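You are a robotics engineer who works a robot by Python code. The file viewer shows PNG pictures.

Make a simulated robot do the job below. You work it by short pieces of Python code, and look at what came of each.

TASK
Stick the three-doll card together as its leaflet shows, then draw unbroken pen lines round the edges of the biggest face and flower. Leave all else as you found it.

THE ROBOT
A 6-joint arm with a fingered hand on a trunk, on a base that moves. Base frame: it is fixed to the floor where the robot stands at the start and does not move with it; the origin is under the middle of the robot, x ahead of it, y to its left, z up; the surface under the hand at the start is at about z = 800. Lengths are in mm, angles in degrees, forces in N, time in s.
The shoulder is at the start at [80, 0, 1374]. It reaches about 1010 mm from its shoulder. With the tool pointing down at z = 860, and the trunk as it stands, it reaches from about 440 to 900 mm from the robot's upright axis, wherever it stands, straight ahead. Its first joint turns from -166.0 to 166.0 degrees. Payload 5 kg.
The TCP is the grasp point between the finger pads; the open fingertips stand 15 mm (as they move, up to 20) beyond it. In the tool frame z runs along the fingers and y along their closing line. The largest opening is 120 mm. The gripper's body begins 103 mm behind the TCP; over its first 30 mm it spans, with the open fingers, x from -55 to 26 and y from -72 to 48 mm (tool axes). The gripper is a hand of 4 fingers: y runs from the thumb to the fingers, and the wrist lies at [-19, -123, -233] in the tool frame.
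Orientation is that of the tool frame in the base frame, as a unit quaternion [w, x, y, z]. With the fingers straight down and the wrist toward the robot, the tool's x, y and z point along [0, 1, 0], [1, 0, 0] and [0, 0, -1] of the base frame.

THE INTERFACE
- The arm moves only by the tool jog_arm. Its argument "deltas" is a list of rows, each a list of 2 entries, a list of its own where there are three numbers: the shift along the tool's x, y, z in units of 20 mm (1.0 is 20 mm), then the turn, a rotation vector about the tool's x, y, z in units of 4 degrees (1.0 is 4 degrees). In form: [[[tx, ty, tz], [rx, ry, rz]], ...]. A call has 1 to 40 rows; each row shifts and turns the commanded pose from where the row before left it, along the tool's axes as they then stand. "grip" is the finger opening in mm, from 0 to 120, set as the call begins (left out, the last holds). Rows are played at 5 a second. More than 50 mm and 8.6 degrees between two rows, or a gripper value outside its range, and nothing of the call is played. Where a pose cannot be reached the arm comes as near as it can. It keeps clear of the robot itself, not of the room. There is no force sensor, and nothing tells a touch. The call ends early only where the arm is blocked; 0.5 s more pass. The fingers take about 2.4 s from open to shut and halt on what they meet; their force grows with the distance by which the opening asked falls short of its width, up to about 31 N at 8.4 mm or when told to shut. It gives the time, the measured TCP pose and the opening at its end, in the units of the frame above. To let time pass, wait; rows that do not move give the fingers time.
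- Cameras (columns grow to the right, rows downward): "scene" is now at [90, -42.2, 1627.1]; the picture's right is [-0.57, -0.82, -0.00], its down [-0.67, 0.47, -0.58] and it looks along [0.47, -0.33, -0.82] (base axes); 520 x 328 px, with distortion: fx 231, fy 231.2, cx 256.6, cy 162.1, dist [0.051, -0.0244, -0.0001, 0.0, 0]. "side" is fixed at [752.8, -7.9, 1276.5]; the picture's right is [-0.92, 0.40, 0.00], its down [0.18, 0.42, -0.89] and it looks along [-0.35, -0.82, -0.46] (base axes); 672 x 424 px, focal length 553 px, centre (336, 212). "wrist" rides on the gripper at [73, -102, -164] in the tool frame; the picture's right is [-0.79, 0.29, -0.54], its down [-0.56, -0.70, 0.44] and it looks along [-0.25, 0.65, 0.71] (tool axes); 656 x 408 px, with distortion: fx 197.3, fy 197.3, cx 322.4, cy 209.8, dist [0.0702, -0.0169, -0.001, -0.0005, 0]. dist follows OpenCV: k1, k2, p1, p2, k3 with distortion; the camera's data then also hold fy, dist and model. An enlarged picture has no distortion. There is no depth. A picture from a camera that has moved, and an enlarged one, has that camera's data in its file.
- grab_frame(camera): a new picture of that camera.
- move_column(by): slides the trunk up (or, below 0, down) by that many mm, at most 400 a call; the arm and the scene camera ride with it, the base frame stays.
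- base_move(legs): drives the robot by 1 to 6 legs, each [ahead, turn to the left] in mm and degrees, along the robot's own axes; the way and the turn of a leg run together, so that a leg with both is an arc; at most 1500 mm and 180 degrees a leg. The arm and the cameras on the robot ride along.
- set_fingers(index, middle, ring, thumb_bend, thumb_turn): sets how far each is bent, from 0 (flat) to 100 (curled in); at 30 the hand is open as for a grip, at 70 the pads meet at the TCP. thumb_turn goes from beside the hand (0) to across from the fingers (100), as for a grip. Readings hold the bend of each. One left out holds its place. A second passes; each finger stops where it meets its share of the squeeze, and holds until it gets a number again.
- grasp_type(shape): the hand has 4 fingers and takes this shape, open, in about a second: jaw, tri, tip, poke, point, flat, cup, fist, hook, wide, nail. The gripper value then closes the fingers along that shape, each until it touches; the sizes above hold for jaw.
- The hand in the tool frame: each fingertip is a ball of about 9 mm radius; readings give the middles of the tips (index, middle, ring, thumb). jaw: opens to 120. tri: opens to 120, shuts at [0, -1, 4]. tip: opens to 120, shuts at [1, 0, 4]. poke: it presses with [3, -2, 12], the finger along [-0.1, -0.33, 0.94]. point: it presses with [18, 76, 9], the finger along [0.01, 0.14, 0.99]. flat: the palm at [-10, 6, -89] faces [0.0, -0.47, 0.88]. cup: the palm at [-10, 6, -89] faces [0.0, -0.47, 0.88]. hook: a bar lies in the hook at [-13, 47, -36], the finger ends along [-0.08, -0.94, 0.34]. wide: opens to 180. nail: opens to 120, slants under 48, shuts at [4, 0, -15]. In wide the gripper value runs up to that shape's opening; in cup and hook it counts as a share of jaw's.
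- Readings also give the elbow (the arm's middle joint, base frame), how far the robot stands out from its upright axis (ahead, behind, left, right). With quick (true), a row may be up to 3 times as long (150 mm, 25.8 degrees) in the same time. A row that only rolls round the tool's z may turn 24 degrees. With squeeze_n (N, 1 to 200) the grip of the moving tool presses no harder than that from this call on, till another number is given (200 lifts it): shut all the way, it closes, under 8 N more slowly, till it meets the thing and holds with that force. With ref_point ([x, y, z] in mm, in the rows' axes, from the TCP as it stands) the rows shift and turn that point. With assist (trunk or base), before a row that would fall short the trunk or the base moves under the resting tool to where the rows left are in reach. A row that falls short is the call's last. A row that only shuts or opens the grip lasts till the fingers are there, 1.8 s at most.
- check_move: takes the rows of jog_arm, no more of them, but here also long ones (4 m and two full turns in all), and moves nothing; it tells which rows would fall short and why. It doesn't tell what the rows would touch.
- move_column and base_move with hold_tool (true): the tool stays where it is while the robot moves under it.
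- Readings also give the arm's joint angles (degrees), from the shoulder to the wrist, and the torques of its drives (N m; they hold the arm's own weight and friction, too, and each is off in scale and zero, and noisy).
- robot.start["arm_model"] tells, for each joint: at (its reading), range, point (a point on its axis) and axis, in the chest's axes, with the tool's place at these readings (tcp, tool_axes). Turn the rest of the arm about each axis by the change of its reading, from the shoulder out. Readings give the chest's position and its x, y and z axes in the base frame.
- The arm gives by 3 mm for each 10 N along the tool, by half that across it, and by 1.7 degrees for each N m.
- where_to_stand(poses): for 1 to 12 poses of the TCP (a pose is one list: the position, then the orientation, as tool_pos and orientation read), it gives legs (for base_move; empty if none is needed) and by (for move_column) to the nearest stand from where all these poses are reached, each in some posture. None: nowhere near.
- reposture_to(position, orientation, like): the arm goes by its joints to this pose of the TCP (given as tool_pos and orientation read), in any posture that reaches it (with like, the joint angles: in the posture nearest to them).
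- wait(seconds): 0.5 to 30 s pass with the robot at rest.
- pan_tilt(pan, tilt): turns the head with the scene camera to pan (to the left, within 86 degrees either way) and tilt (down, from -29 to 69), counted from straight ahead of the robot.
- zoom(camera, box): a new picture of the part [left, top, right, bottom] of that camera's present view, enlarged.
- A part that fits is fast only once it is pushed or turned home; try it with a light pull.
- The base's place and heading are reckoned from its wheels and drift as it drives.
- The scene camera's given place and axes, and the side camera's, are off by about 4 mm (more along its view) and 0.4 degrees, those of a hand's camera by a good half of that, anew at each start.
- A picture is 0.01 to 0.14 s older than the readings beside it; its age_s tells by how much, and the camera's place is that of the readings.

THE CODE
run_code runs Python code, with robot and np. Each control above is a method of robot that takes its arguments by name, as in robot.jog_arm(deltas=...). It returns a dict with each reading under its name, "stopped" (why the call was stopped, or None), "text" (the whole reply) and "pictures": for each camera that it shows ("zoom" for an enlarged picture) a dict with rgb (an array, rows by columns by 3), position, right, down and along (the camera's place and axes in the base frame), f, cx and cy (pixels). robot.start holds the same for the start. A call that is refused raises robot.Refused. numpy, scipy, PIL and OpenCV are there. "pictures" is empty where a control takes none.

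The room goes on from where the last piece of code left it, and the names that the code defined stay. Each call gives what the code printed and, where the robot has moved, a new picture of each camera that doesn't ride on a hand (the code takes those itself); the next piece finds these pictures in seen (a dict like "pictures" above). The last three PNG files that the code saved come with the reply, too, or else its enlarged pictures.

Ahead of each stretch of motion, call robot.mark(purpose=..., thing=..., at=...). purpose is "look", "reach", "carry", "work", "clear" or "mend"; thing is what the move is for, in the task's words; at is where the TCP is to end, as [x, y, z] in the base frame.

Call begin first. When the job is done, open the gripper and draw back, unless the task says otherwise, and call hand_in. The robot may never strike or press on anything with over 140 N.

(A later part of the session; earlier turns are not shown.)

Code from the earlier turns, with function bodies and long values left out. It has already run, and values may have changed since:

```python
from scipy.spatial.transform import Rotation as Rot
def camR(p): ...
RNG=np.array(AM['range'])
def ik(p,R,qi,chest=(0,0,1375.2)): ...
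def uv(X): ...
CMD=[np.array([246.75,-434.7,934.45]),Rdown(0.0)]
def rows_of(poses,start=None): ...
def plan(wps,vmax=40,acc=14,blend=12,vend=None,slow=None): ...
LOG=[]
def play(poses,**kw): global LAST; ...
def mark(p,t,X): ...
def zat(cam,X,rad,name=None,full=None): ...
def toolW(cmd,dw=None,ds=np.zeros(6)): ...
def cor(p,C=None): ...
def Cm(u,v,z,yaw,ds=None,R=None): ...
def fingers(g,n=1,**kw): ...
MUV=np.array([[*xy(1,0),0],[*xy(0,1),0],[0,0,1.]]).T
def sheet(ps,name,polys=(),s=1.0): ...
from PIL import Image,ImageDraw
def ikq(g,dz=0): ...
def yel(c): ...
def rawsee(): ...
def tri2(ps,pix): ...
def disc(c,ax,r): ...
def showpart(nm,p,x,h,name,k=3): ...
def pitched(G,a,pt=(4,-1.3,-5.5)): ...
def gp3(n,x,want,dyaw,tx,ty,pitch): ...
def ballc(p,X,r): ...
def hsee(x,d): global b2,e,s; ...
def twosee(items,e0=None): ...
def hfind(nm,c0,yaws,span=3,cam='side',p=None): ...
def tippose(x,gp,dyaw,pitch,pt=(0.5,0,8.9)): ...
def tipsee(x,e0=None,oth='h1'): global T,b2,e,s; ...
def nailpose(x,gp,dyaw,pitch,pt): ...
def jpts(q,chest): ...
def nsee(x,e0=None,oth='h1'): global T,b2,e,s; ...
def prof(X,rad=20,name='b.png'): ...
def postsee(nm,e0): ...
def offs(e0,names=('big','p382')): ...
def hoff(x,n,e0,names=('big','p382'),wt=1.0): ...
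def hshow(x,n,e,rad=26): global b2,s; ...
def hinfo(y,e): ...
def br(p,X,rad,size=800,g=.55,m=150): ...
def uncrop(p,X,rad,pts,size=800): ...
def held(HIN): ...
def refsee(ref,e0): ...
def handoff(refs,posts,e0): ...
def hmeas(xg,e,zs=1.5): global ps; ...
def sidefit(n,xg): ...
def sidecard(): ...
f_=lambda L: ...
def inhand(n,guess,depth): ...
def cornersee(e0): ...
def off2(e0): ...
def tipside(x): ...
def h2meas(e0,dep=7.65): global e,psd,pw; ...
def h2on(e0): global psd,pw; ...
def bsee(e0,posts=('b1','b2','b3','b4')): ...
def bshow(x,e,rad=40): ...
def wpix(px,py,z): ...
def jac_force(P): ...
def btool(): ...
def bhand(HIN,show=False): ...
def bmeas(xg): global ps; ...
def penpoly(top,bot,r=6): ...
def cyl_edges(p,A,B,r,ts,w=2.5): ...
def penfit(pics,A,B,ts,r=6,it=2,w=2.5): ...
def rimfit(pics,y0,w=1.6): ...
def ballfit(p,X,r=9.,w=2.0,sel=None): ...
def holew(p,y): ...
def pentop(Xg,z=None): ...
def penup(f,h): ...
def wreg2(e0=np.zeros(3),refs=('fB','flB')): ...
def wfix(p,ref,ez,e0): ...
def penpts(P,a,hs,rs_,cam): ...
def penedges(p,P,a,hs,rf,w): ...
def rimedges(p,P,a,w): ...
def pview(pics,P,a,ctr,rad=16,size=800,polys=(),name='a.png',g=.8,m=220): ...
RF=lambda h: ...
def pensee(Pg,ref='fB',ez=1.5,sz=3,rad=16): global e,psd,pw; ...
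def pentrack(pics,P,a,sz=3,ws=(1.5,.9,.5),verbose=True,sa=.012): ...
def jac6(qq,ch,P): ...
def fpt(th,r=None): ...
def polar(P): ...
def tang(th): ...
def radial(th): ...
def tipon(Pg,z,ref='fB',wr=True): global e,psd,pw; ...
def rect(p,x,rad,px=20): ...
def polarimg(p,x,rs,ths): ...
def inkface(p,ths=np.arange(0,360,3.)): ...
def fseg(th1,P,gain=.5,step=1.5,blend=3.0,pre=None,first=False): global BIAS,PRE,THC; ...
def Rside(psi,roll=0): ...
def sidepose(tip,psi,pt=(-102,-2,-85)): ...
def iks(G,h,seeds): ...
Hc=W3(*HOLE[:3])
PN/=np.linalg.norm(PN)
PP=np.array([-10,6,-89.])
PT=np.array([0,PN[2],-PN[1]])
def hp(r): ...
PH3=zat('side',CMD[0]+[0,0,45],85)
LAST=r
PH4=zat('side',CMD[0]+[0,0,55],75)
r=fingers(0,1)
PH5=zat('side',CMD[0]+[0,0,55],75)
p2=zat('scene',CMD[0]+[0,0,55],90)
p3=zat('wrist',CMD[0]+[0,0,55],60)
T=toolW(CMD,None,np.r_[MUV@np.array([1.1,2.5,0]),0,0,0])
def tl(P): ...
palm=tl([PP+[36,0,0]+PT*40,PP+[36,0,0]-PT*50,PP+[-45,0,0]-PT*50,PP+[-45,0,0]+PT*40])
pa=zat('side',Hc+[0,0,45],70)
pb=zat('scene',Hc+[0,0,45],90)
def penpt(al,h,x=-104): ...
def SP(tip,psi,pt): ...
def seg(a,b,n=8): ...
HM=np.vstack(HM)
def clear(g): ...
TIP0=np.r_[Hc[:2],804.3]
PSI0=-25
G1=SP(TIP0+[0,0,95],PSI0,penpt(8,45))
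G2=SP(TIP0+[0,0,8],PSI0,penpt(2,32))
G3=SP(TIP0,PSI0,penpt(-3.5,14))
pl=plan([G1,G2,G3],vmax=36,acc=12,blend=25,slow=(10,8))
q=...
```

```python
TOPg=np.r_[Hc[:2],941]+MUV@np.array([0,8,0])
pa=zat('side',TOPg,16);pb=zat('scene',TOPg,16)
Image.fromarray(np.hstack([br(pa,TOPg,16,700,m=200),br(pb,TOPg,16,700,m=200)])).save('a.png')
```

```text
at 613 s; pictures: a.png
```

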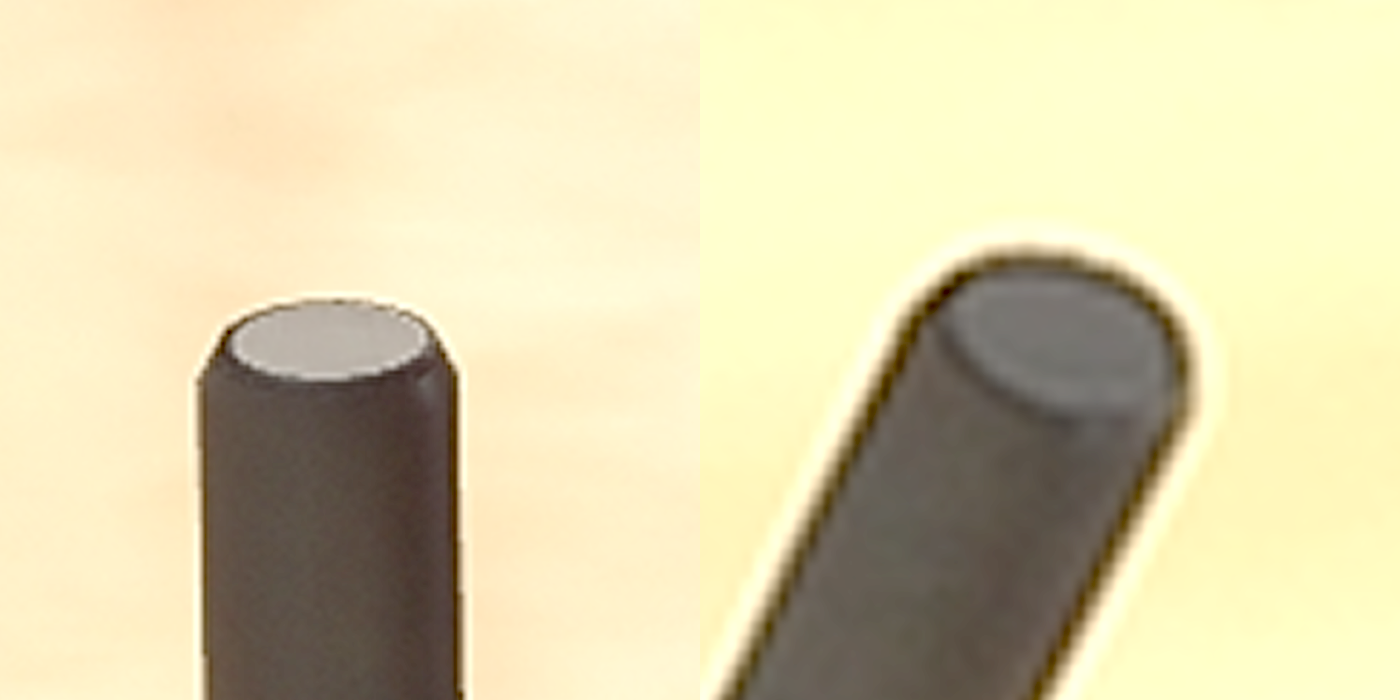

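```python
X,res=tri2([pa,pb],[uncrop(pa,TOPg,16,[(330,340)],700)[0],uncrop(pb,TOPg,16,[(358,343)],700)[0]]);print(uv(X),X[2],res)
PTOP=X;d=X-Hc;d[2]=0;RIM=Hc+d/np.linalg.norm(d)*.9;AX0=(PTOP-RIM)/np.linalg.norm(PTOP-RIM);PTIP=PTOP-AX0*136.8
R0=Rside(PSI0);print('lean',np.degrees(uv(AX0)),'in palm n,t',np.degrees([AX0@R0@PN,AX0@R0@PT]),'tip',uv(PTIP),PTIP[2])
def SP2(tip,R,pt):
    P=np.array(tip,float)-R@np.array(pt,float);return Cm(*uv(P),P[2],0,R=R)
ax=np.cross([0,0,1.],AX0);RPK=Rot.from_rotvec(ax*.85).as_matrix()@R0
print('pen axis in tool',RPK.T@AX0)
G1=SP2(PTIP+[0,0,90],RPK,penpt(8,45));G2=SP2(PTIP+[0,0,8],RPK,penpt(2,32));G3=SP2(PTIP,RPK,penpt(-3.5,15))
pl=plan([G1,G2,G3],vmax=36,acc=12,blend=25,slow=(10,8));print(len(pl),[clear(g) for g in pl][-9:],ikq(G3))
lo=np.array([(G3[0]+G3[1]@np.array(p)) for p in [[-60,-62,-155],[-60,20,-80],[-60,-123,-233],[-47,69,0]]]);print(uv(lo),lo[:,2])
mark('reach','pen',G3[0])
r=robot.grasp_type(shape='jaw');hp(r)
r=play(pl,grip=110);hp(r)
p1=zat('side',Hc+[0,0,55],95);p2=zat('scene',Hc+[0,0,55],95);p3=robot.grab_frame(camera='wrist')['pictures']['wrist'];p3['cam']='wrist'
sheet([p1,p2,p3],'a.png')
```

```text
[548.63 542.52] 940.8952793247797 [np.float64(0.26), np.float64(0.26)]
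lean [0.47 4.52] in palm n,t [2.34 3.9 ] tip [547.51 531.72] 804.5267882601236
pen axis in tool [1.   0.01 0.01]
19 [np.float64(60.1), np.float64(61.5), np.float64(56.1), np.float64(42.8), np.float64(32.8), np.float64(21.9), np.float64(18.9), np.float64(12.0), np.float64(7.2)] (array([ 82.,  36.,   0.,  43.,  94., -51., -11.]), np.float64(0.0))
[[529.46 439.55]
 [571.86 542.04]
 [507.35 343.24]
 [582.3  635.93]] [856.69 849.82 863.09 856.65]
t 613.7 [32.0, 33.0, 33.0, 32.0, 96.0]
  i [7.5, 66.0, 5.6] height 55.2 along 97.5
  m [-13.8, 64.0, 5.4] height 55.9 along 95.6
  r [-37.7, 65.6, 1.7] height 51.9 along 95.3
  th [3.0, -64.1, 4.0] height 115.1 along -18.0
t 618.0 stop None uvz [520.21 612.46] 903.8 yaw -64.82 err uvz [0.23 2.67] -1.87 rot [-0.37 -0.19  0.11] gap 112.4 tips [7.2, 58.6, 7.2] [-0.3, -64.6, 3.7] chest 1309.5 j6 -51.2
t 618.0 [34.0, 34.0, 33.0, 33.0, 98.0]
  i [7.2, 58.6, 7.2] height 60.1 along 91.7
  m [-13.8, 64.0, 5.4] height 55.9 along 95.6
  r [-36.2, 64.5, -0.2] height 50.8 along 93.4
  th [-0.3, -64.6, 3.7] height 115.0 along -18.6
at 618 s; pictures: scene, side, a.png
```

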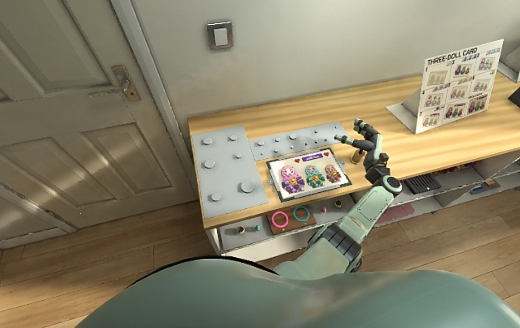

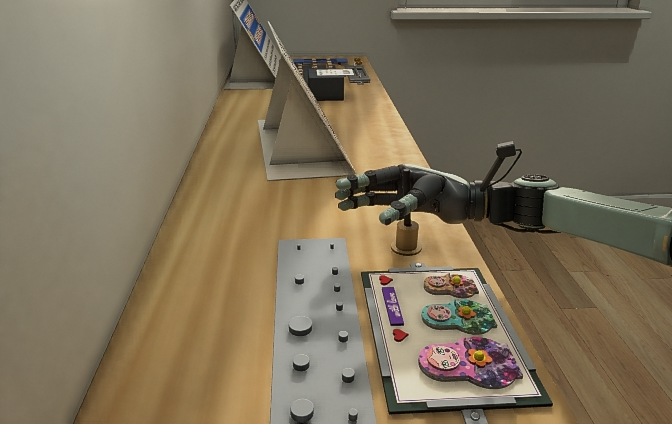

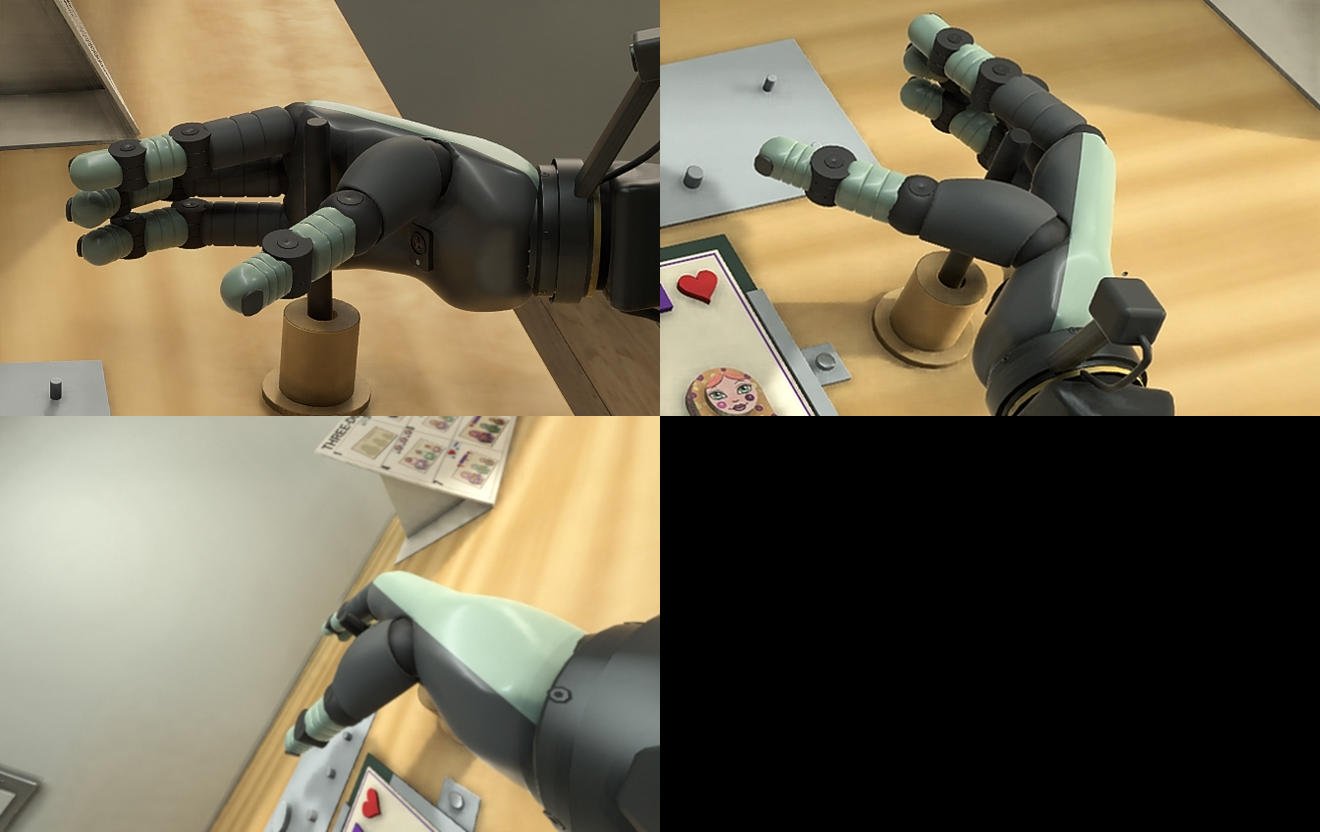

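```python
def ballv(pics,Cs,rad=9,R_=16,size=330,name='a.png'):
    rows=[]
    for p in pics:
        ims=[]
        for C in Cs:
            im=Image.fromarray(br(p,C,R_,size,m=200,g=.7));d=ImageDraw.Draw(im);k=size/2*rad/R_;d.ellipse([size/2-k,size/2-k,size/2+k,size/2+k],outline='red');ims.append(np.array(im))
        rows.append(np.hstack(ims))
    Image.fromarray(np.vstack(rows)).save(name)
T=toolW(CMD);Cs=[T[0]+T[1]@np.array(t) for t in LAST['fingertips']]
mid=np.mean(Cs,0);pa=zat('side',mid,55);pb=zat('scene',mid,75)
ballv([pa,pb],Cs)
pa=zat('side',PTOP,16);pb=zat('scene',PTOP,16)
Image.fromarray(np.hstack([br(pa,PTOP,20,660,m=150),br(pb,PTOP,20,660,m=150)])).save('b.png');TOPREF=(pa,pb)
```

```text
at 618 s; pictures: a.png, b.png
```

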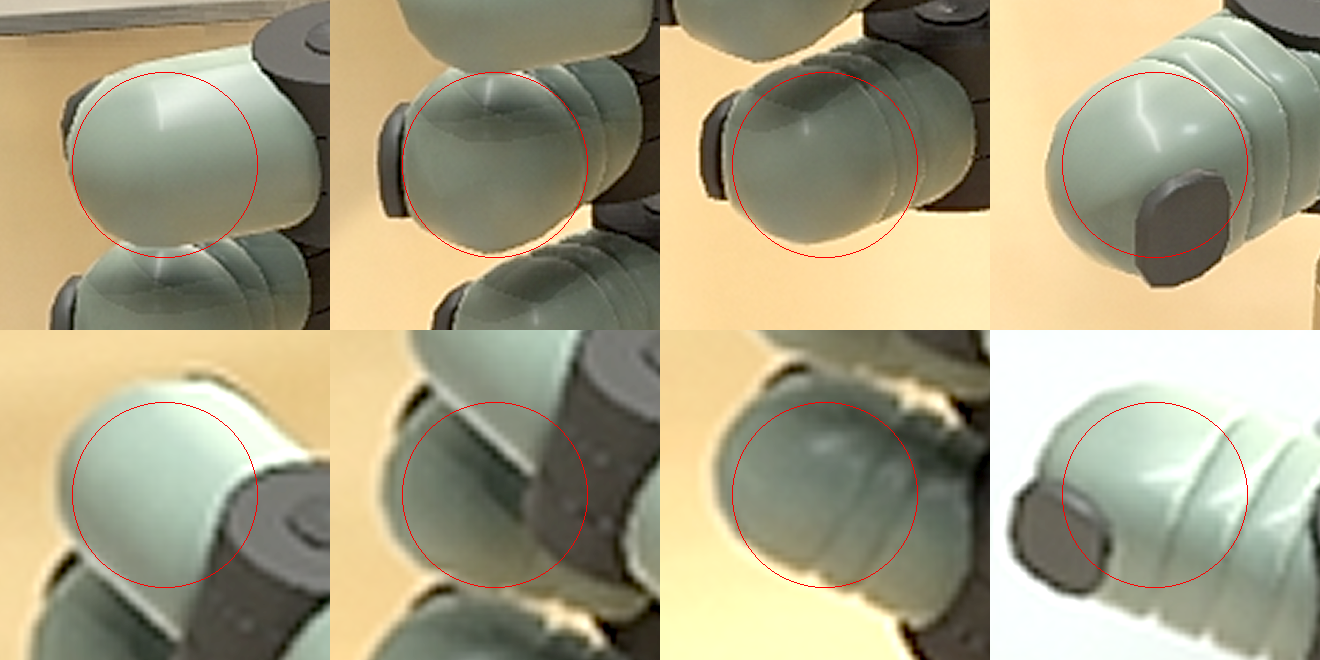

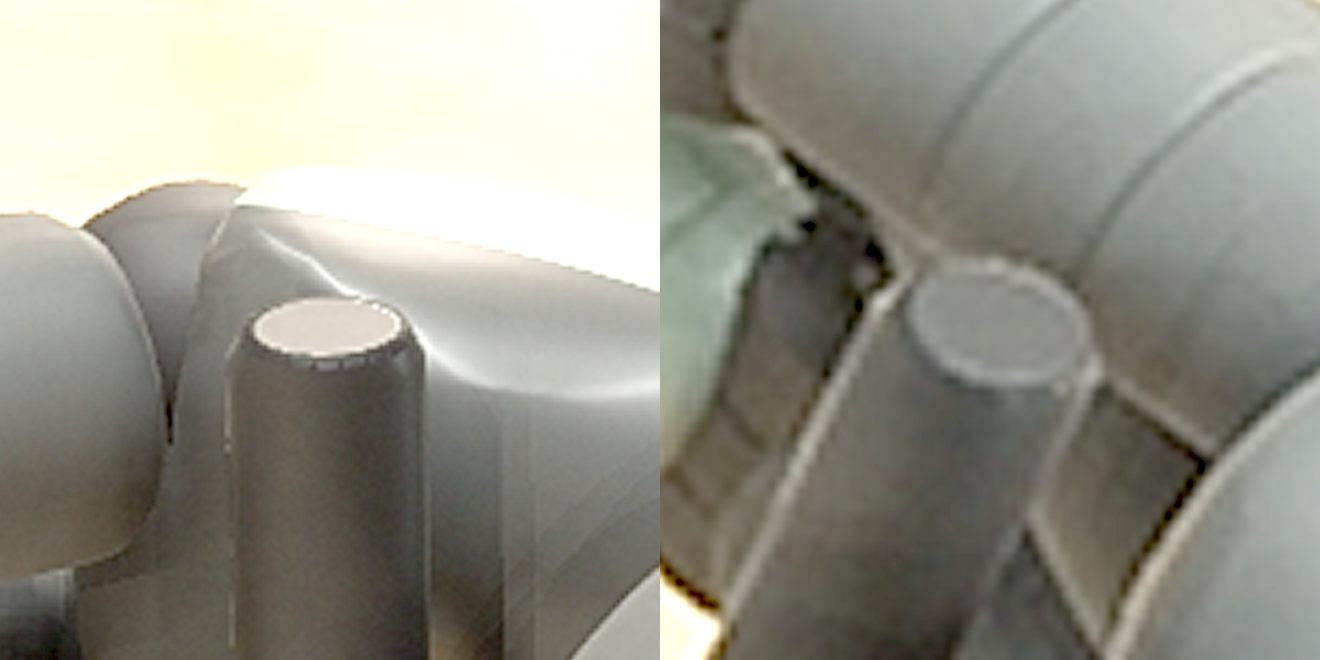

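```python
A_=[];b_=[]
for p,off in((p1,(-.4,-.6)),(p2,(-1.3,-1.6))):
    c=cor(p);d=mid-c['position'];d/=np.linalg.norm(d);rt=camR(c)[0]-d*(camR(c)[0]@d);rt/=np.linalg.norm(rt);dn=np.cross(d,rt);A_+=[rt,dn];b_+=list(off)
EH=np.linalg.lstsq(np.array(A_),np.array(b_),rcond=None)[0];print(uv(EH),EH[2],np.array(A_)@EH-b_,'n,t',EH@RPK@PN,EH@RPK@PT)
EH=(EH+MUV@np.array([1.3,1.55,0]))/2;EH[2]=0
G4=SP2(PTIP-EH,RPK,penpt(-3.5,6.3))
mark('reach','pen',G4[0])
r=play(plan([G4],vmax=3,acc=3)+[G4])
def pentop(ref=None):
    pa=zat('side',PTOP,16);pb=zat('scene',PTOP,16)
    Image.fromarray(np.hstack([br(pa,PTOP,20,660,m=150),br(pb,PTOP,20,660,m=150)])).save('b.png');return pa,pb
pa,pb=pentop()
p1=zat('side',Hc+[0,0,45],70);p2=zat('scene',Hc+[0,0,45],70);sheet([p1,p2],'a.png')
```

```text
[-1.79  0.74] 1.7566643159128983 [-0.12 -0.18 -0.06  0.21] n,t 1.812249436495636 -0.5890055658678212
t 619.4 stop None uvz [513.79 614.45] 905.3 yaw -64.81 err uvz [0.53 0.6 ] -0.05 rot [-0.36 -0.27  0.11] gap 112.4 tips [7.2, 58.6, 7.2] [-0.3, -64.6, 3.7] chest 1309.5 j6 -50.6
at 619 s; pictures: scene, side, b.png, a.png
```

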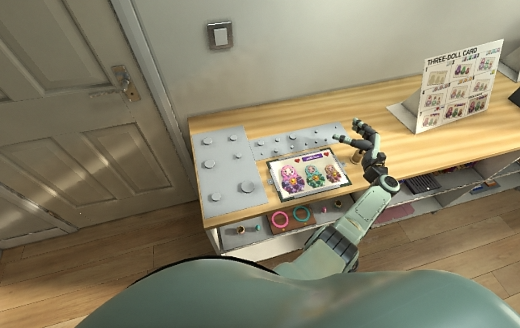

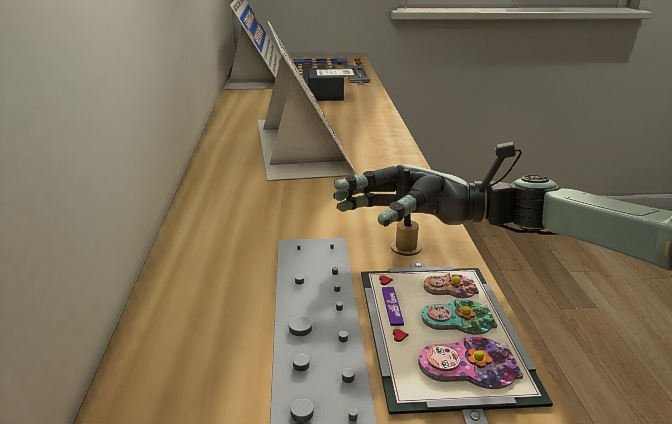

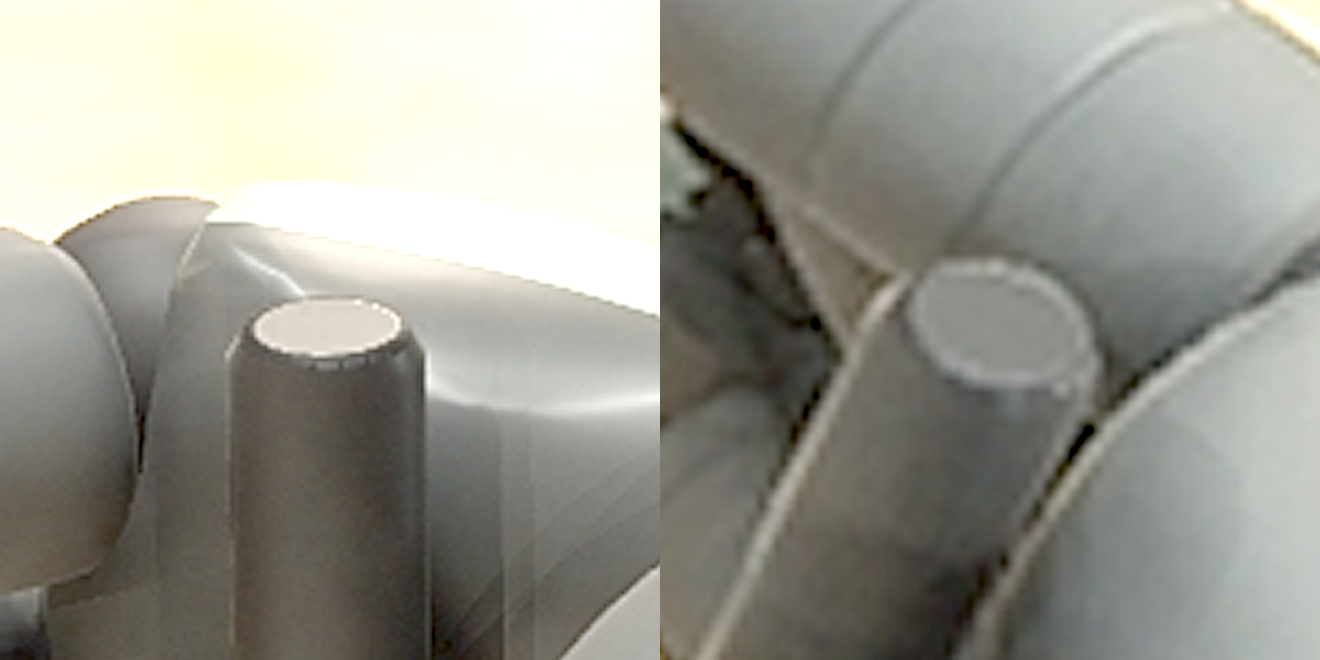

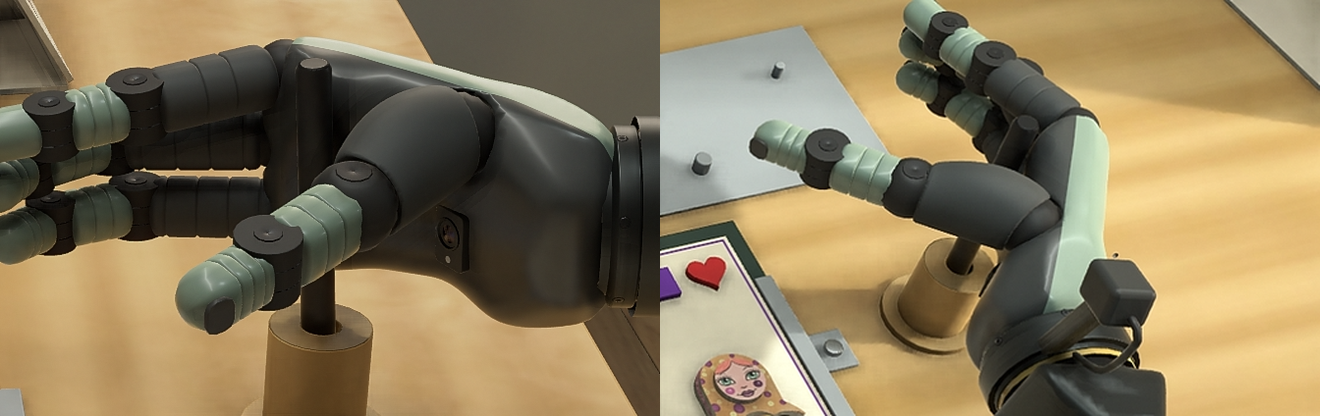

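```python
G5=(CMD[0]+RPK@(PN*1.8+PT*2.6),CMD[1])
mark('reach','pen',G5[0])
r=play(plan([G5],vmax=2,acc=3)+[G5])
pa,pb=pentop()
p1=zat('side',Hc+[0,0,45],70);p2=zat('scene',Hc+[0,0,45],70);sheet([p1,p2],'a.png')
```

```text
t 620.2 stop None uvz [513.8  618.05] 906.4 yaw -64.74 err uvz [0.42 1.06] 1.27 rot [-0.28 -0.19  0.19] gap 112.4 tips [7.2, 58.6, 7.2] [-0.3, -64.6, 3.7] chest 1309.5 j6 -50.4
at 620 s; pictures: scene, side, b.png, a.png
```

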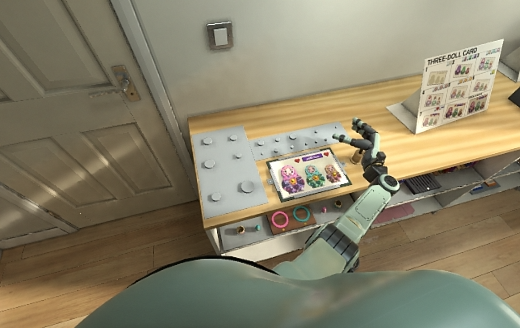

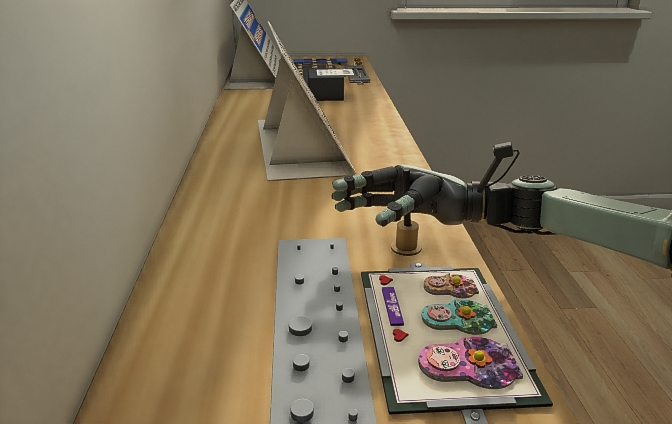

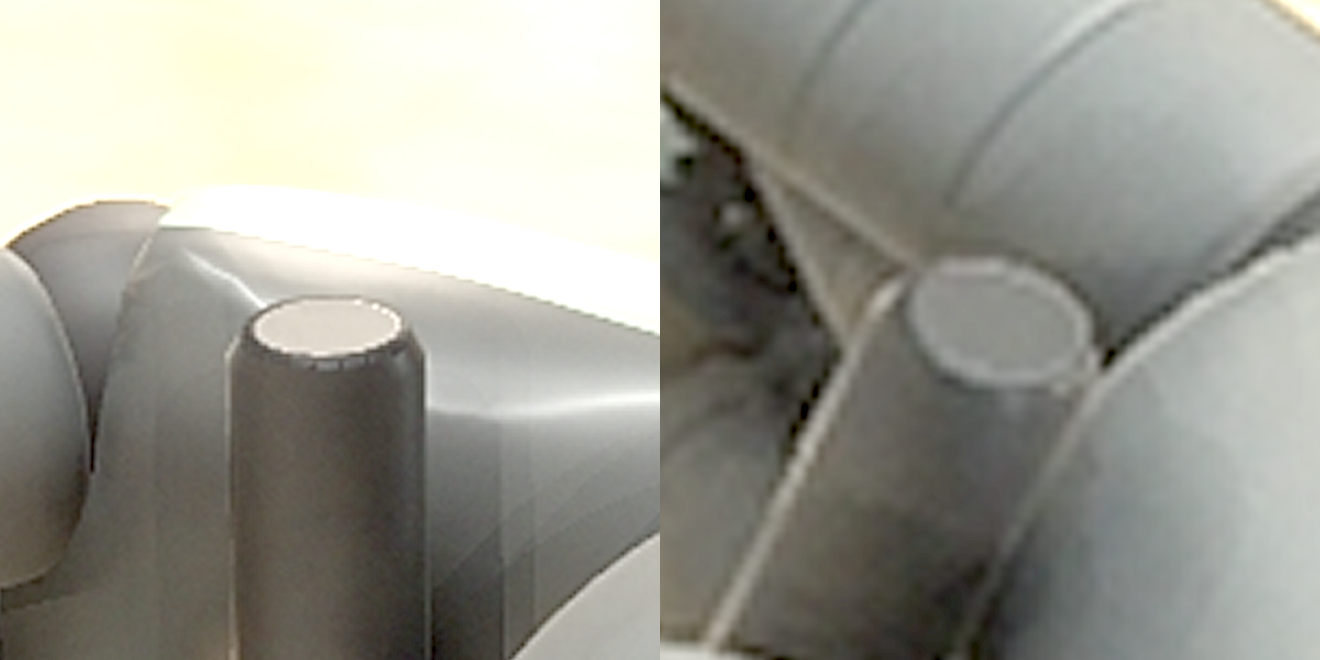

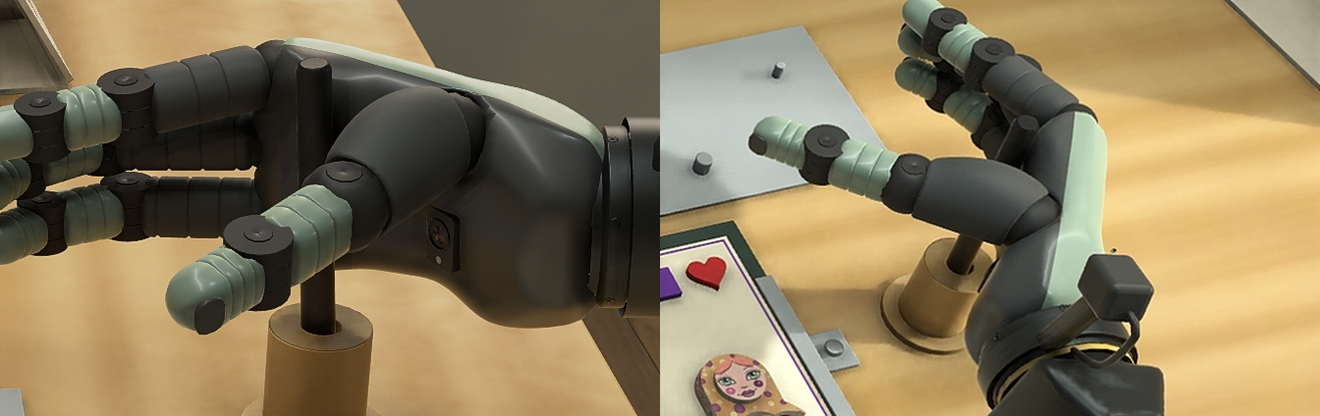

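```python
mark('reach','pen',CMD[0])
r=robot.grasp_type(shape='tip');LAST=r;hp(r)
pa,pb=pentop()
p1=zat('side',Hc+[0,0,45],70);p2=zat('scene',Hc+[0,0,45],70);sheet([p1,p2],'a.png')
```

```text
t 621.1 [31.0, 92.0, 92.0, 30.0, 97.0]
  i [0.1, 66.0, 3.8] height 53.6 along 96.6
  m [-12.1, -4.2, -54.4] height 35.3 along 7.3
  r [-33.6, -9.0, -60.3] height 32.4 along 0.3
  th [0.6, -69.7, 1.8] height 115.8 along -24.0
at 621 s; pictures: scene, side, b.png, a.png
```

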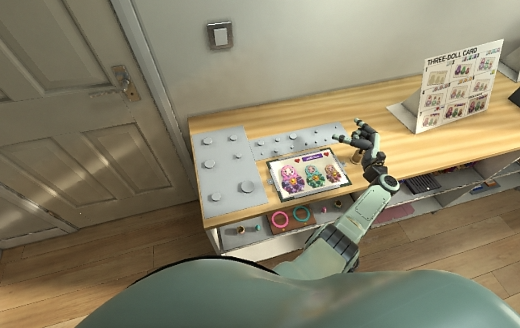

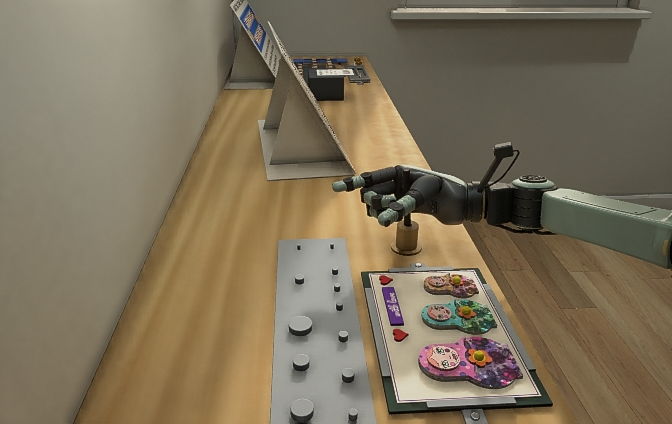

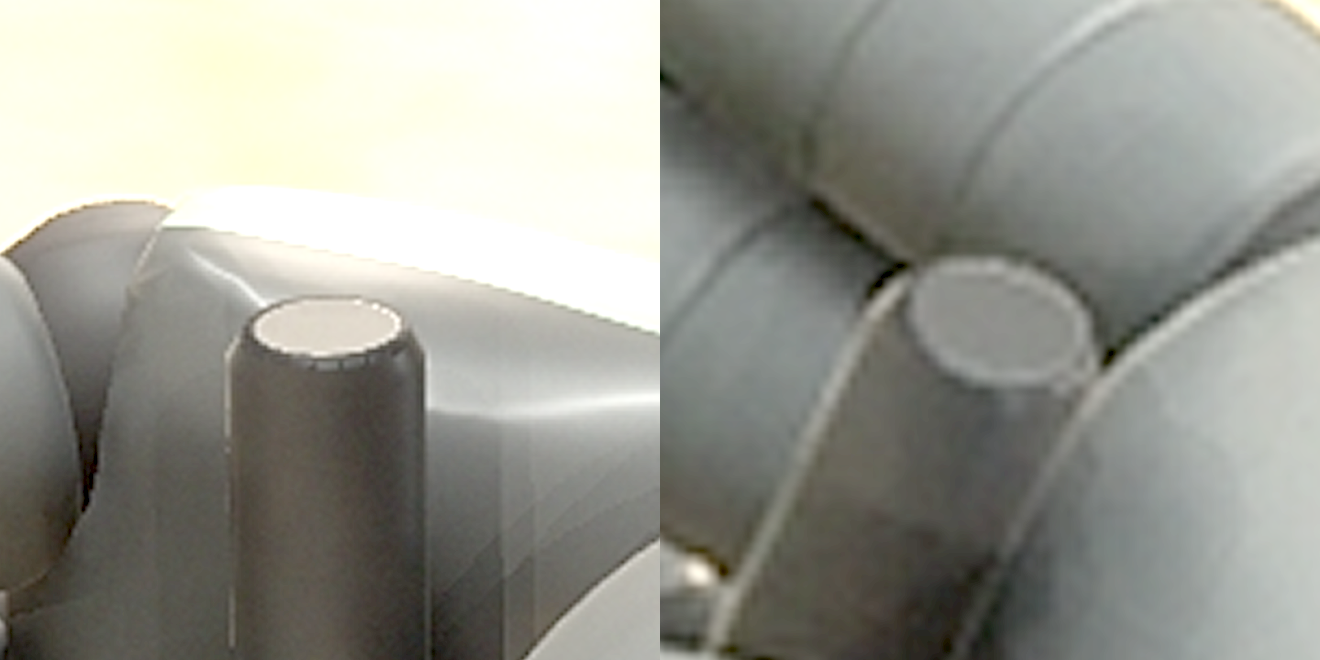

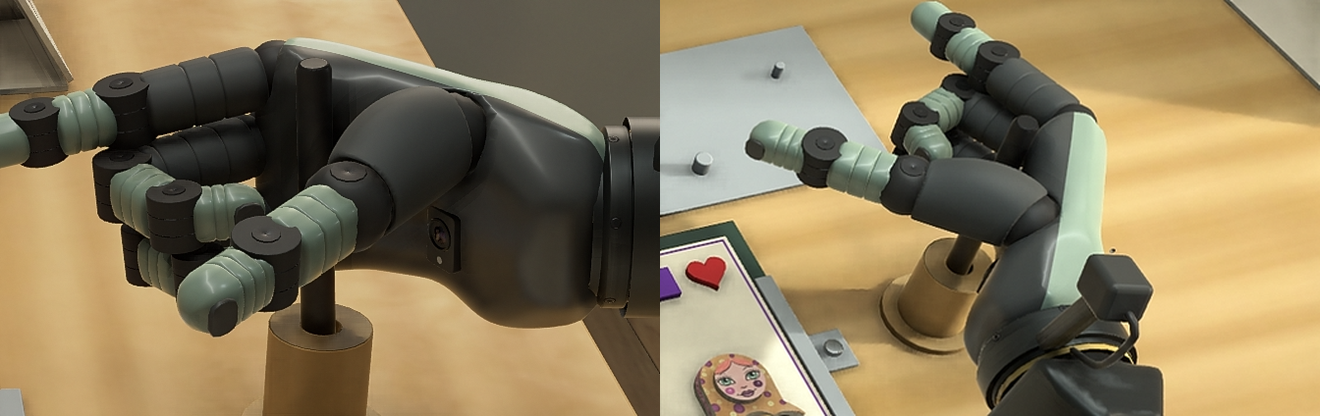

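```python
r=fingers(0,1,squeeze_n=200);hp(r)
r=fingers(0,5);hp(r)
pa,pb=pentop()
p1=zat('side',Hc+[0,0,45],70);p2=zat('scene',Hc+[0,0,45],70);sheet([p1,p2],'a.png')
```

```text
t 626.6 stop None uvz [513.71 618.02] 906.4 yaw -64.9 err uvz [0.33 1.02] 1.27 rot [-0.45 -0.19  0.03] gap 48.4 tips [-0.1, 35.9, 4.0] [0.4, -29.1, 2.2] chest 1309.5 j6 -50.4
t 626.6 [51.0, 93.0, 95.0, 54.0, 100.0]
  i [-0.1, 35.9, 4.0] height 67.9 along 70.2
  m [-11.8, -4.4, -54.7] height 35.2 along 7.0
  r [-33.1, -7.9, -65.1] height 27.6 along -1.0
  th [0.4, -29.1, 2.2] height 97.0 along 12.0
t 628.2 stop None uvz [513.71 618.02] 906.4 yaw -64.82 err uvz [0.33 1.02] 1.27 rot [-0.37 -0.19  0.11] gap 5.5 tips [2.3, 13.1, 4.5] [0.4, -11.6, 4.3] chest 1309.5 j6 -50.4
t 628.2 [66.0, 93.0, 95.0, 69.0, 100.0]
  i [2.3, 13.1, 4.5] height 79.1 along 50.3
  m [-11.8, -4.4, -54.7] height 35.2 along 7.0
  r [-33.1, -7.9, -65.1] height 27.6 along -1.0
  th [0.4, -11.6, 4.3] height 90.6 along 28.4
at 628 s; pictures: scene, side, b.png, a.png
```

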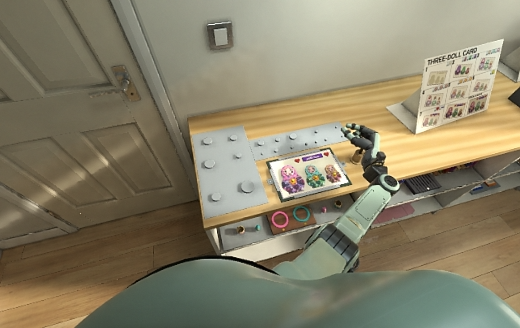

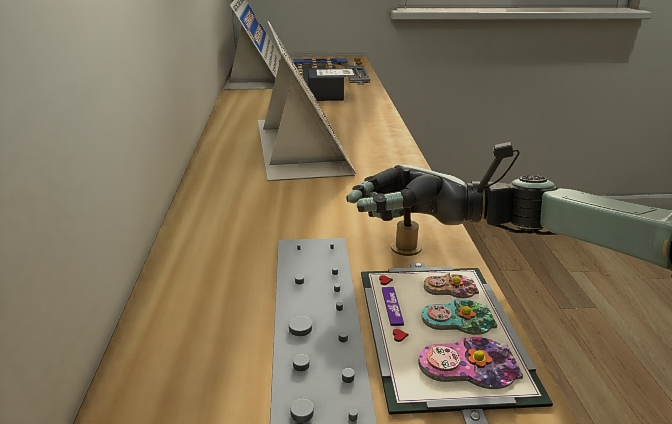

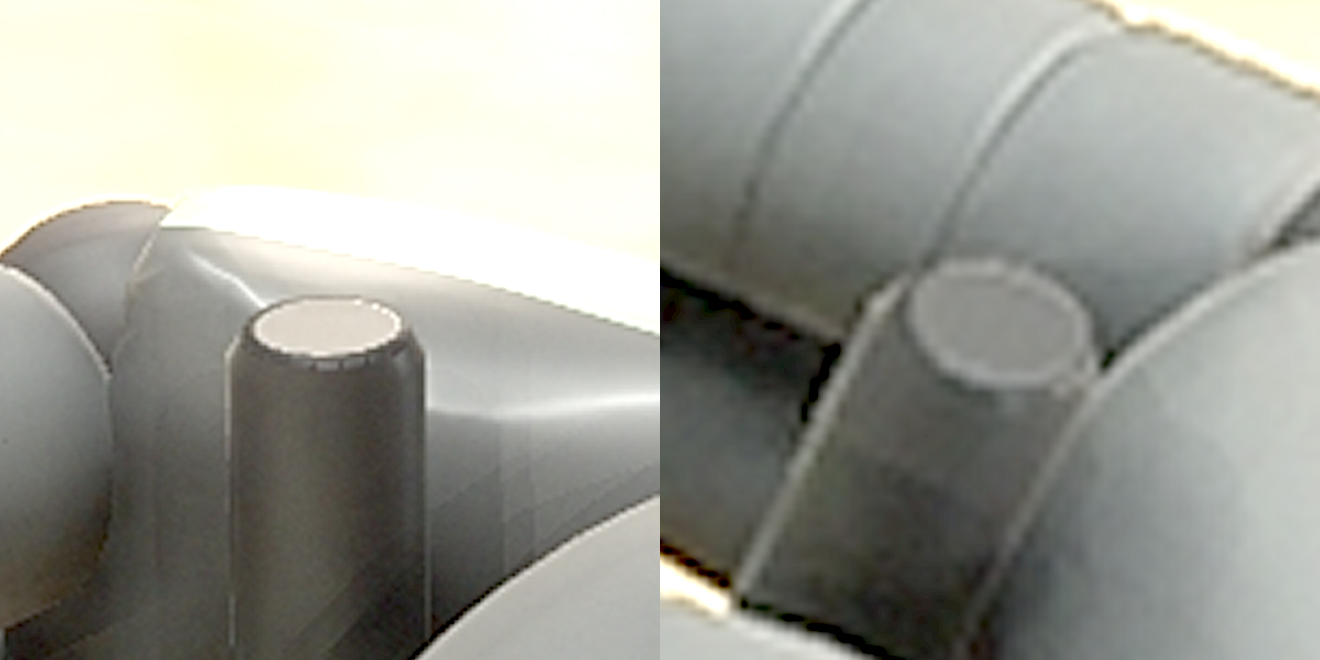

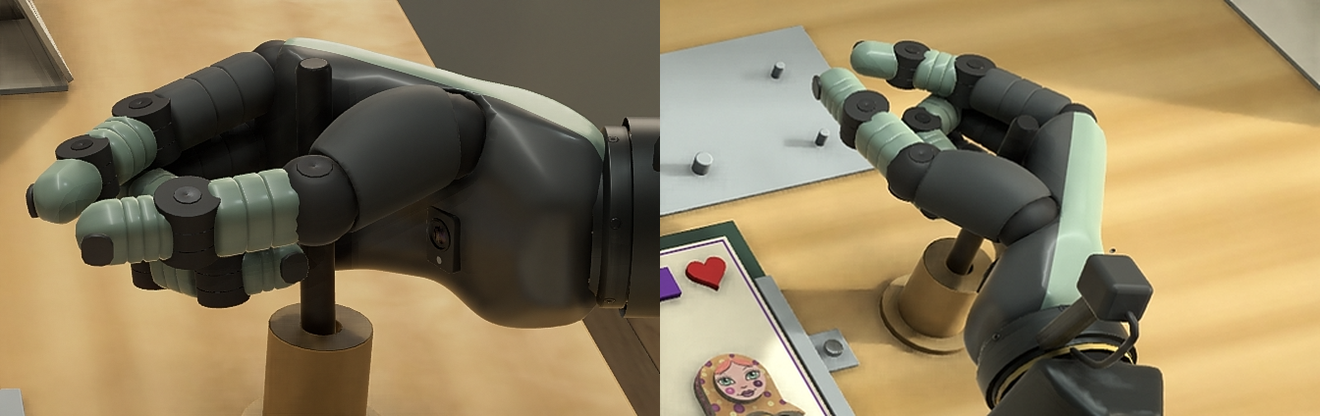

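```python
r=robot.wait(seconds=1.5);LAST=r;hp(r)
pa,pb=pentop()
p1=zat('side',Hc+[0,0,45],70);p2=zat('scene',Hc+[0,0,45],70);sheet([p1,p2],'a.png')
```

```text
t 629.7 [70.0, 100.0, 100.0, 70.0, 100.0]
  i [3.5, 6.1, 5.2] height 83.0 along 44.5
  m [-12.2, -3.3, -68.8] height 22.2 along 1.3
  r [-32.7, -5.7, -76.9] height 16.2 along -4.6
  th [-3.0, -4.3, 3.1] height 86.1 along 34.3
at 630 s; pictures: scene, side, b.png, a.png
```

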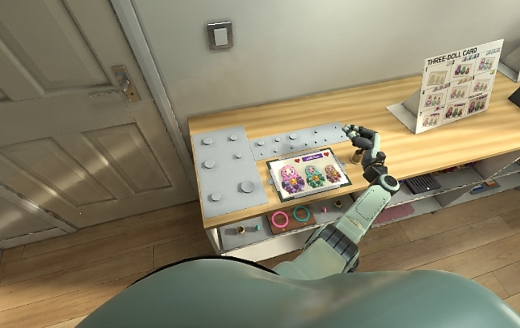

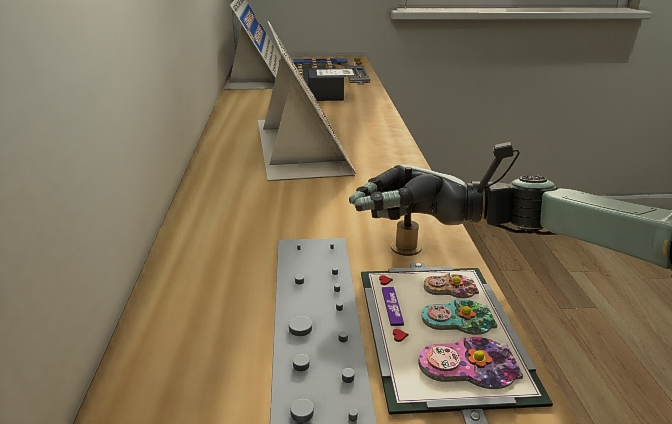

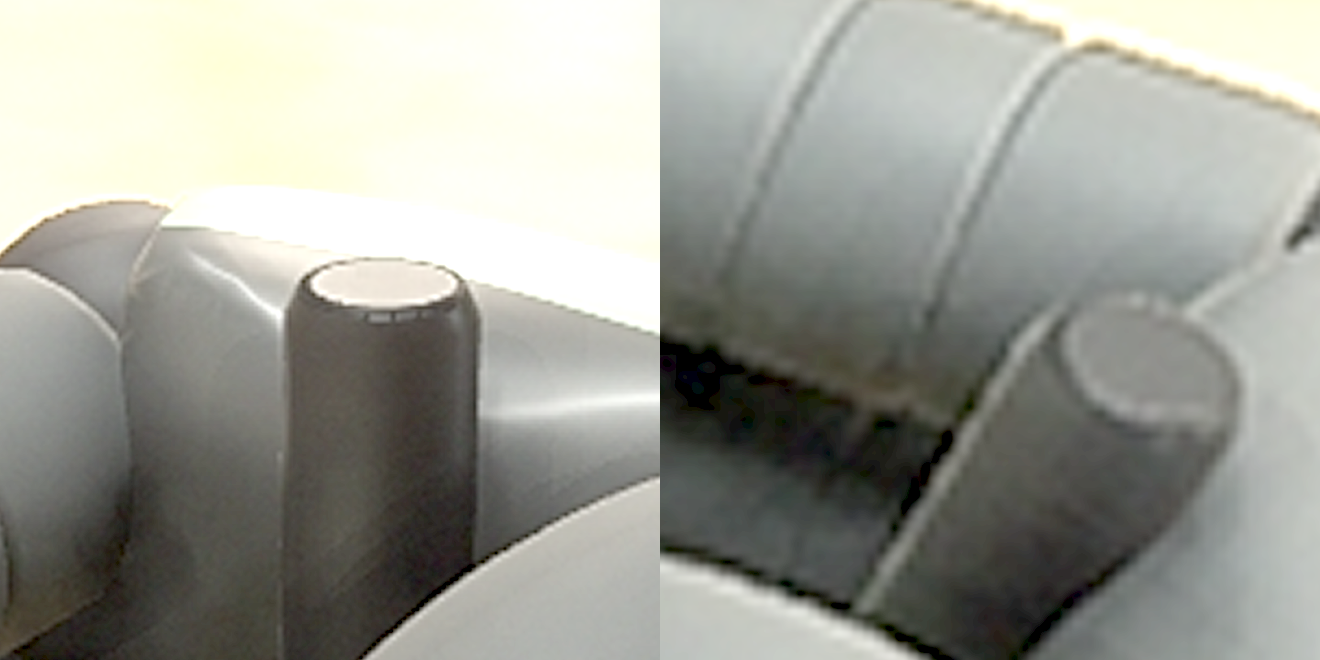

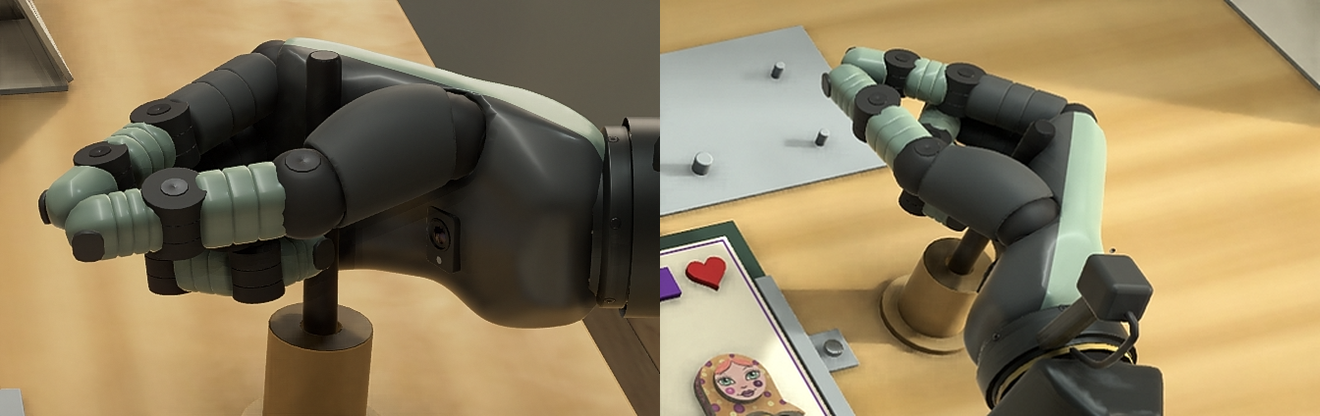

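```python
X,res=tri2([pa,pb],[uncrop(pa,PTOP,20,[(384,284)],660)[0],uncrop(pb,PTOP,20,[(1145-660,357)],660)[0]]);print(uv(X),X[2],res,'moved n,t',(X-PTOP)@RPK@PN,(X-PTOP)@RPK@PT)
PTOP2=X
pr=zat('side',Hc+[0,0,12],26);ps=zat('scene',Hc+[0,0,12],26)
Image.fromarray(np.hstack([br(pr,Hc+[0,0,12],26,660,m=150),br(ps,Hc+[0,0,12],26,660,m=150)])).save('a.png')
for c0,c1,l in LOG[-5:]:print(l['joint torques'])
print(LAST['joint torques'],LAST['tool_pos'],LAST['orientation'])
```

```text
[555.2  538.12] 941.2194010434634 [np.float64(0.18), np.float64(0.18)] moved n,t -7.902910433792496 0.41135040354171576
[0.91, 33.99, 0.0, 11.51, 2.25, -0.34, -0.26]
[0.92, 34.15, 0.05, 10.83, 2.39, -0.35, -0.28]
[0.27, 33.08, -0.38, 11.29, 2.13, -0.24, -0.18]
[0.0, 33.51, 0.19, 11.18, 2.15, -0.27, -0.27]
[1.25, 33.39, 0.22, 11.58, 2.35, -0.3, -0.19]
[0.56, 33.25, -0.83, 11.53, 2.37, -0.09, -0.24] [413.6, -689.0, 906.4] [-0.043, 0.726, 0.029, 0.686]
at 630 s; pictures: a.png
```

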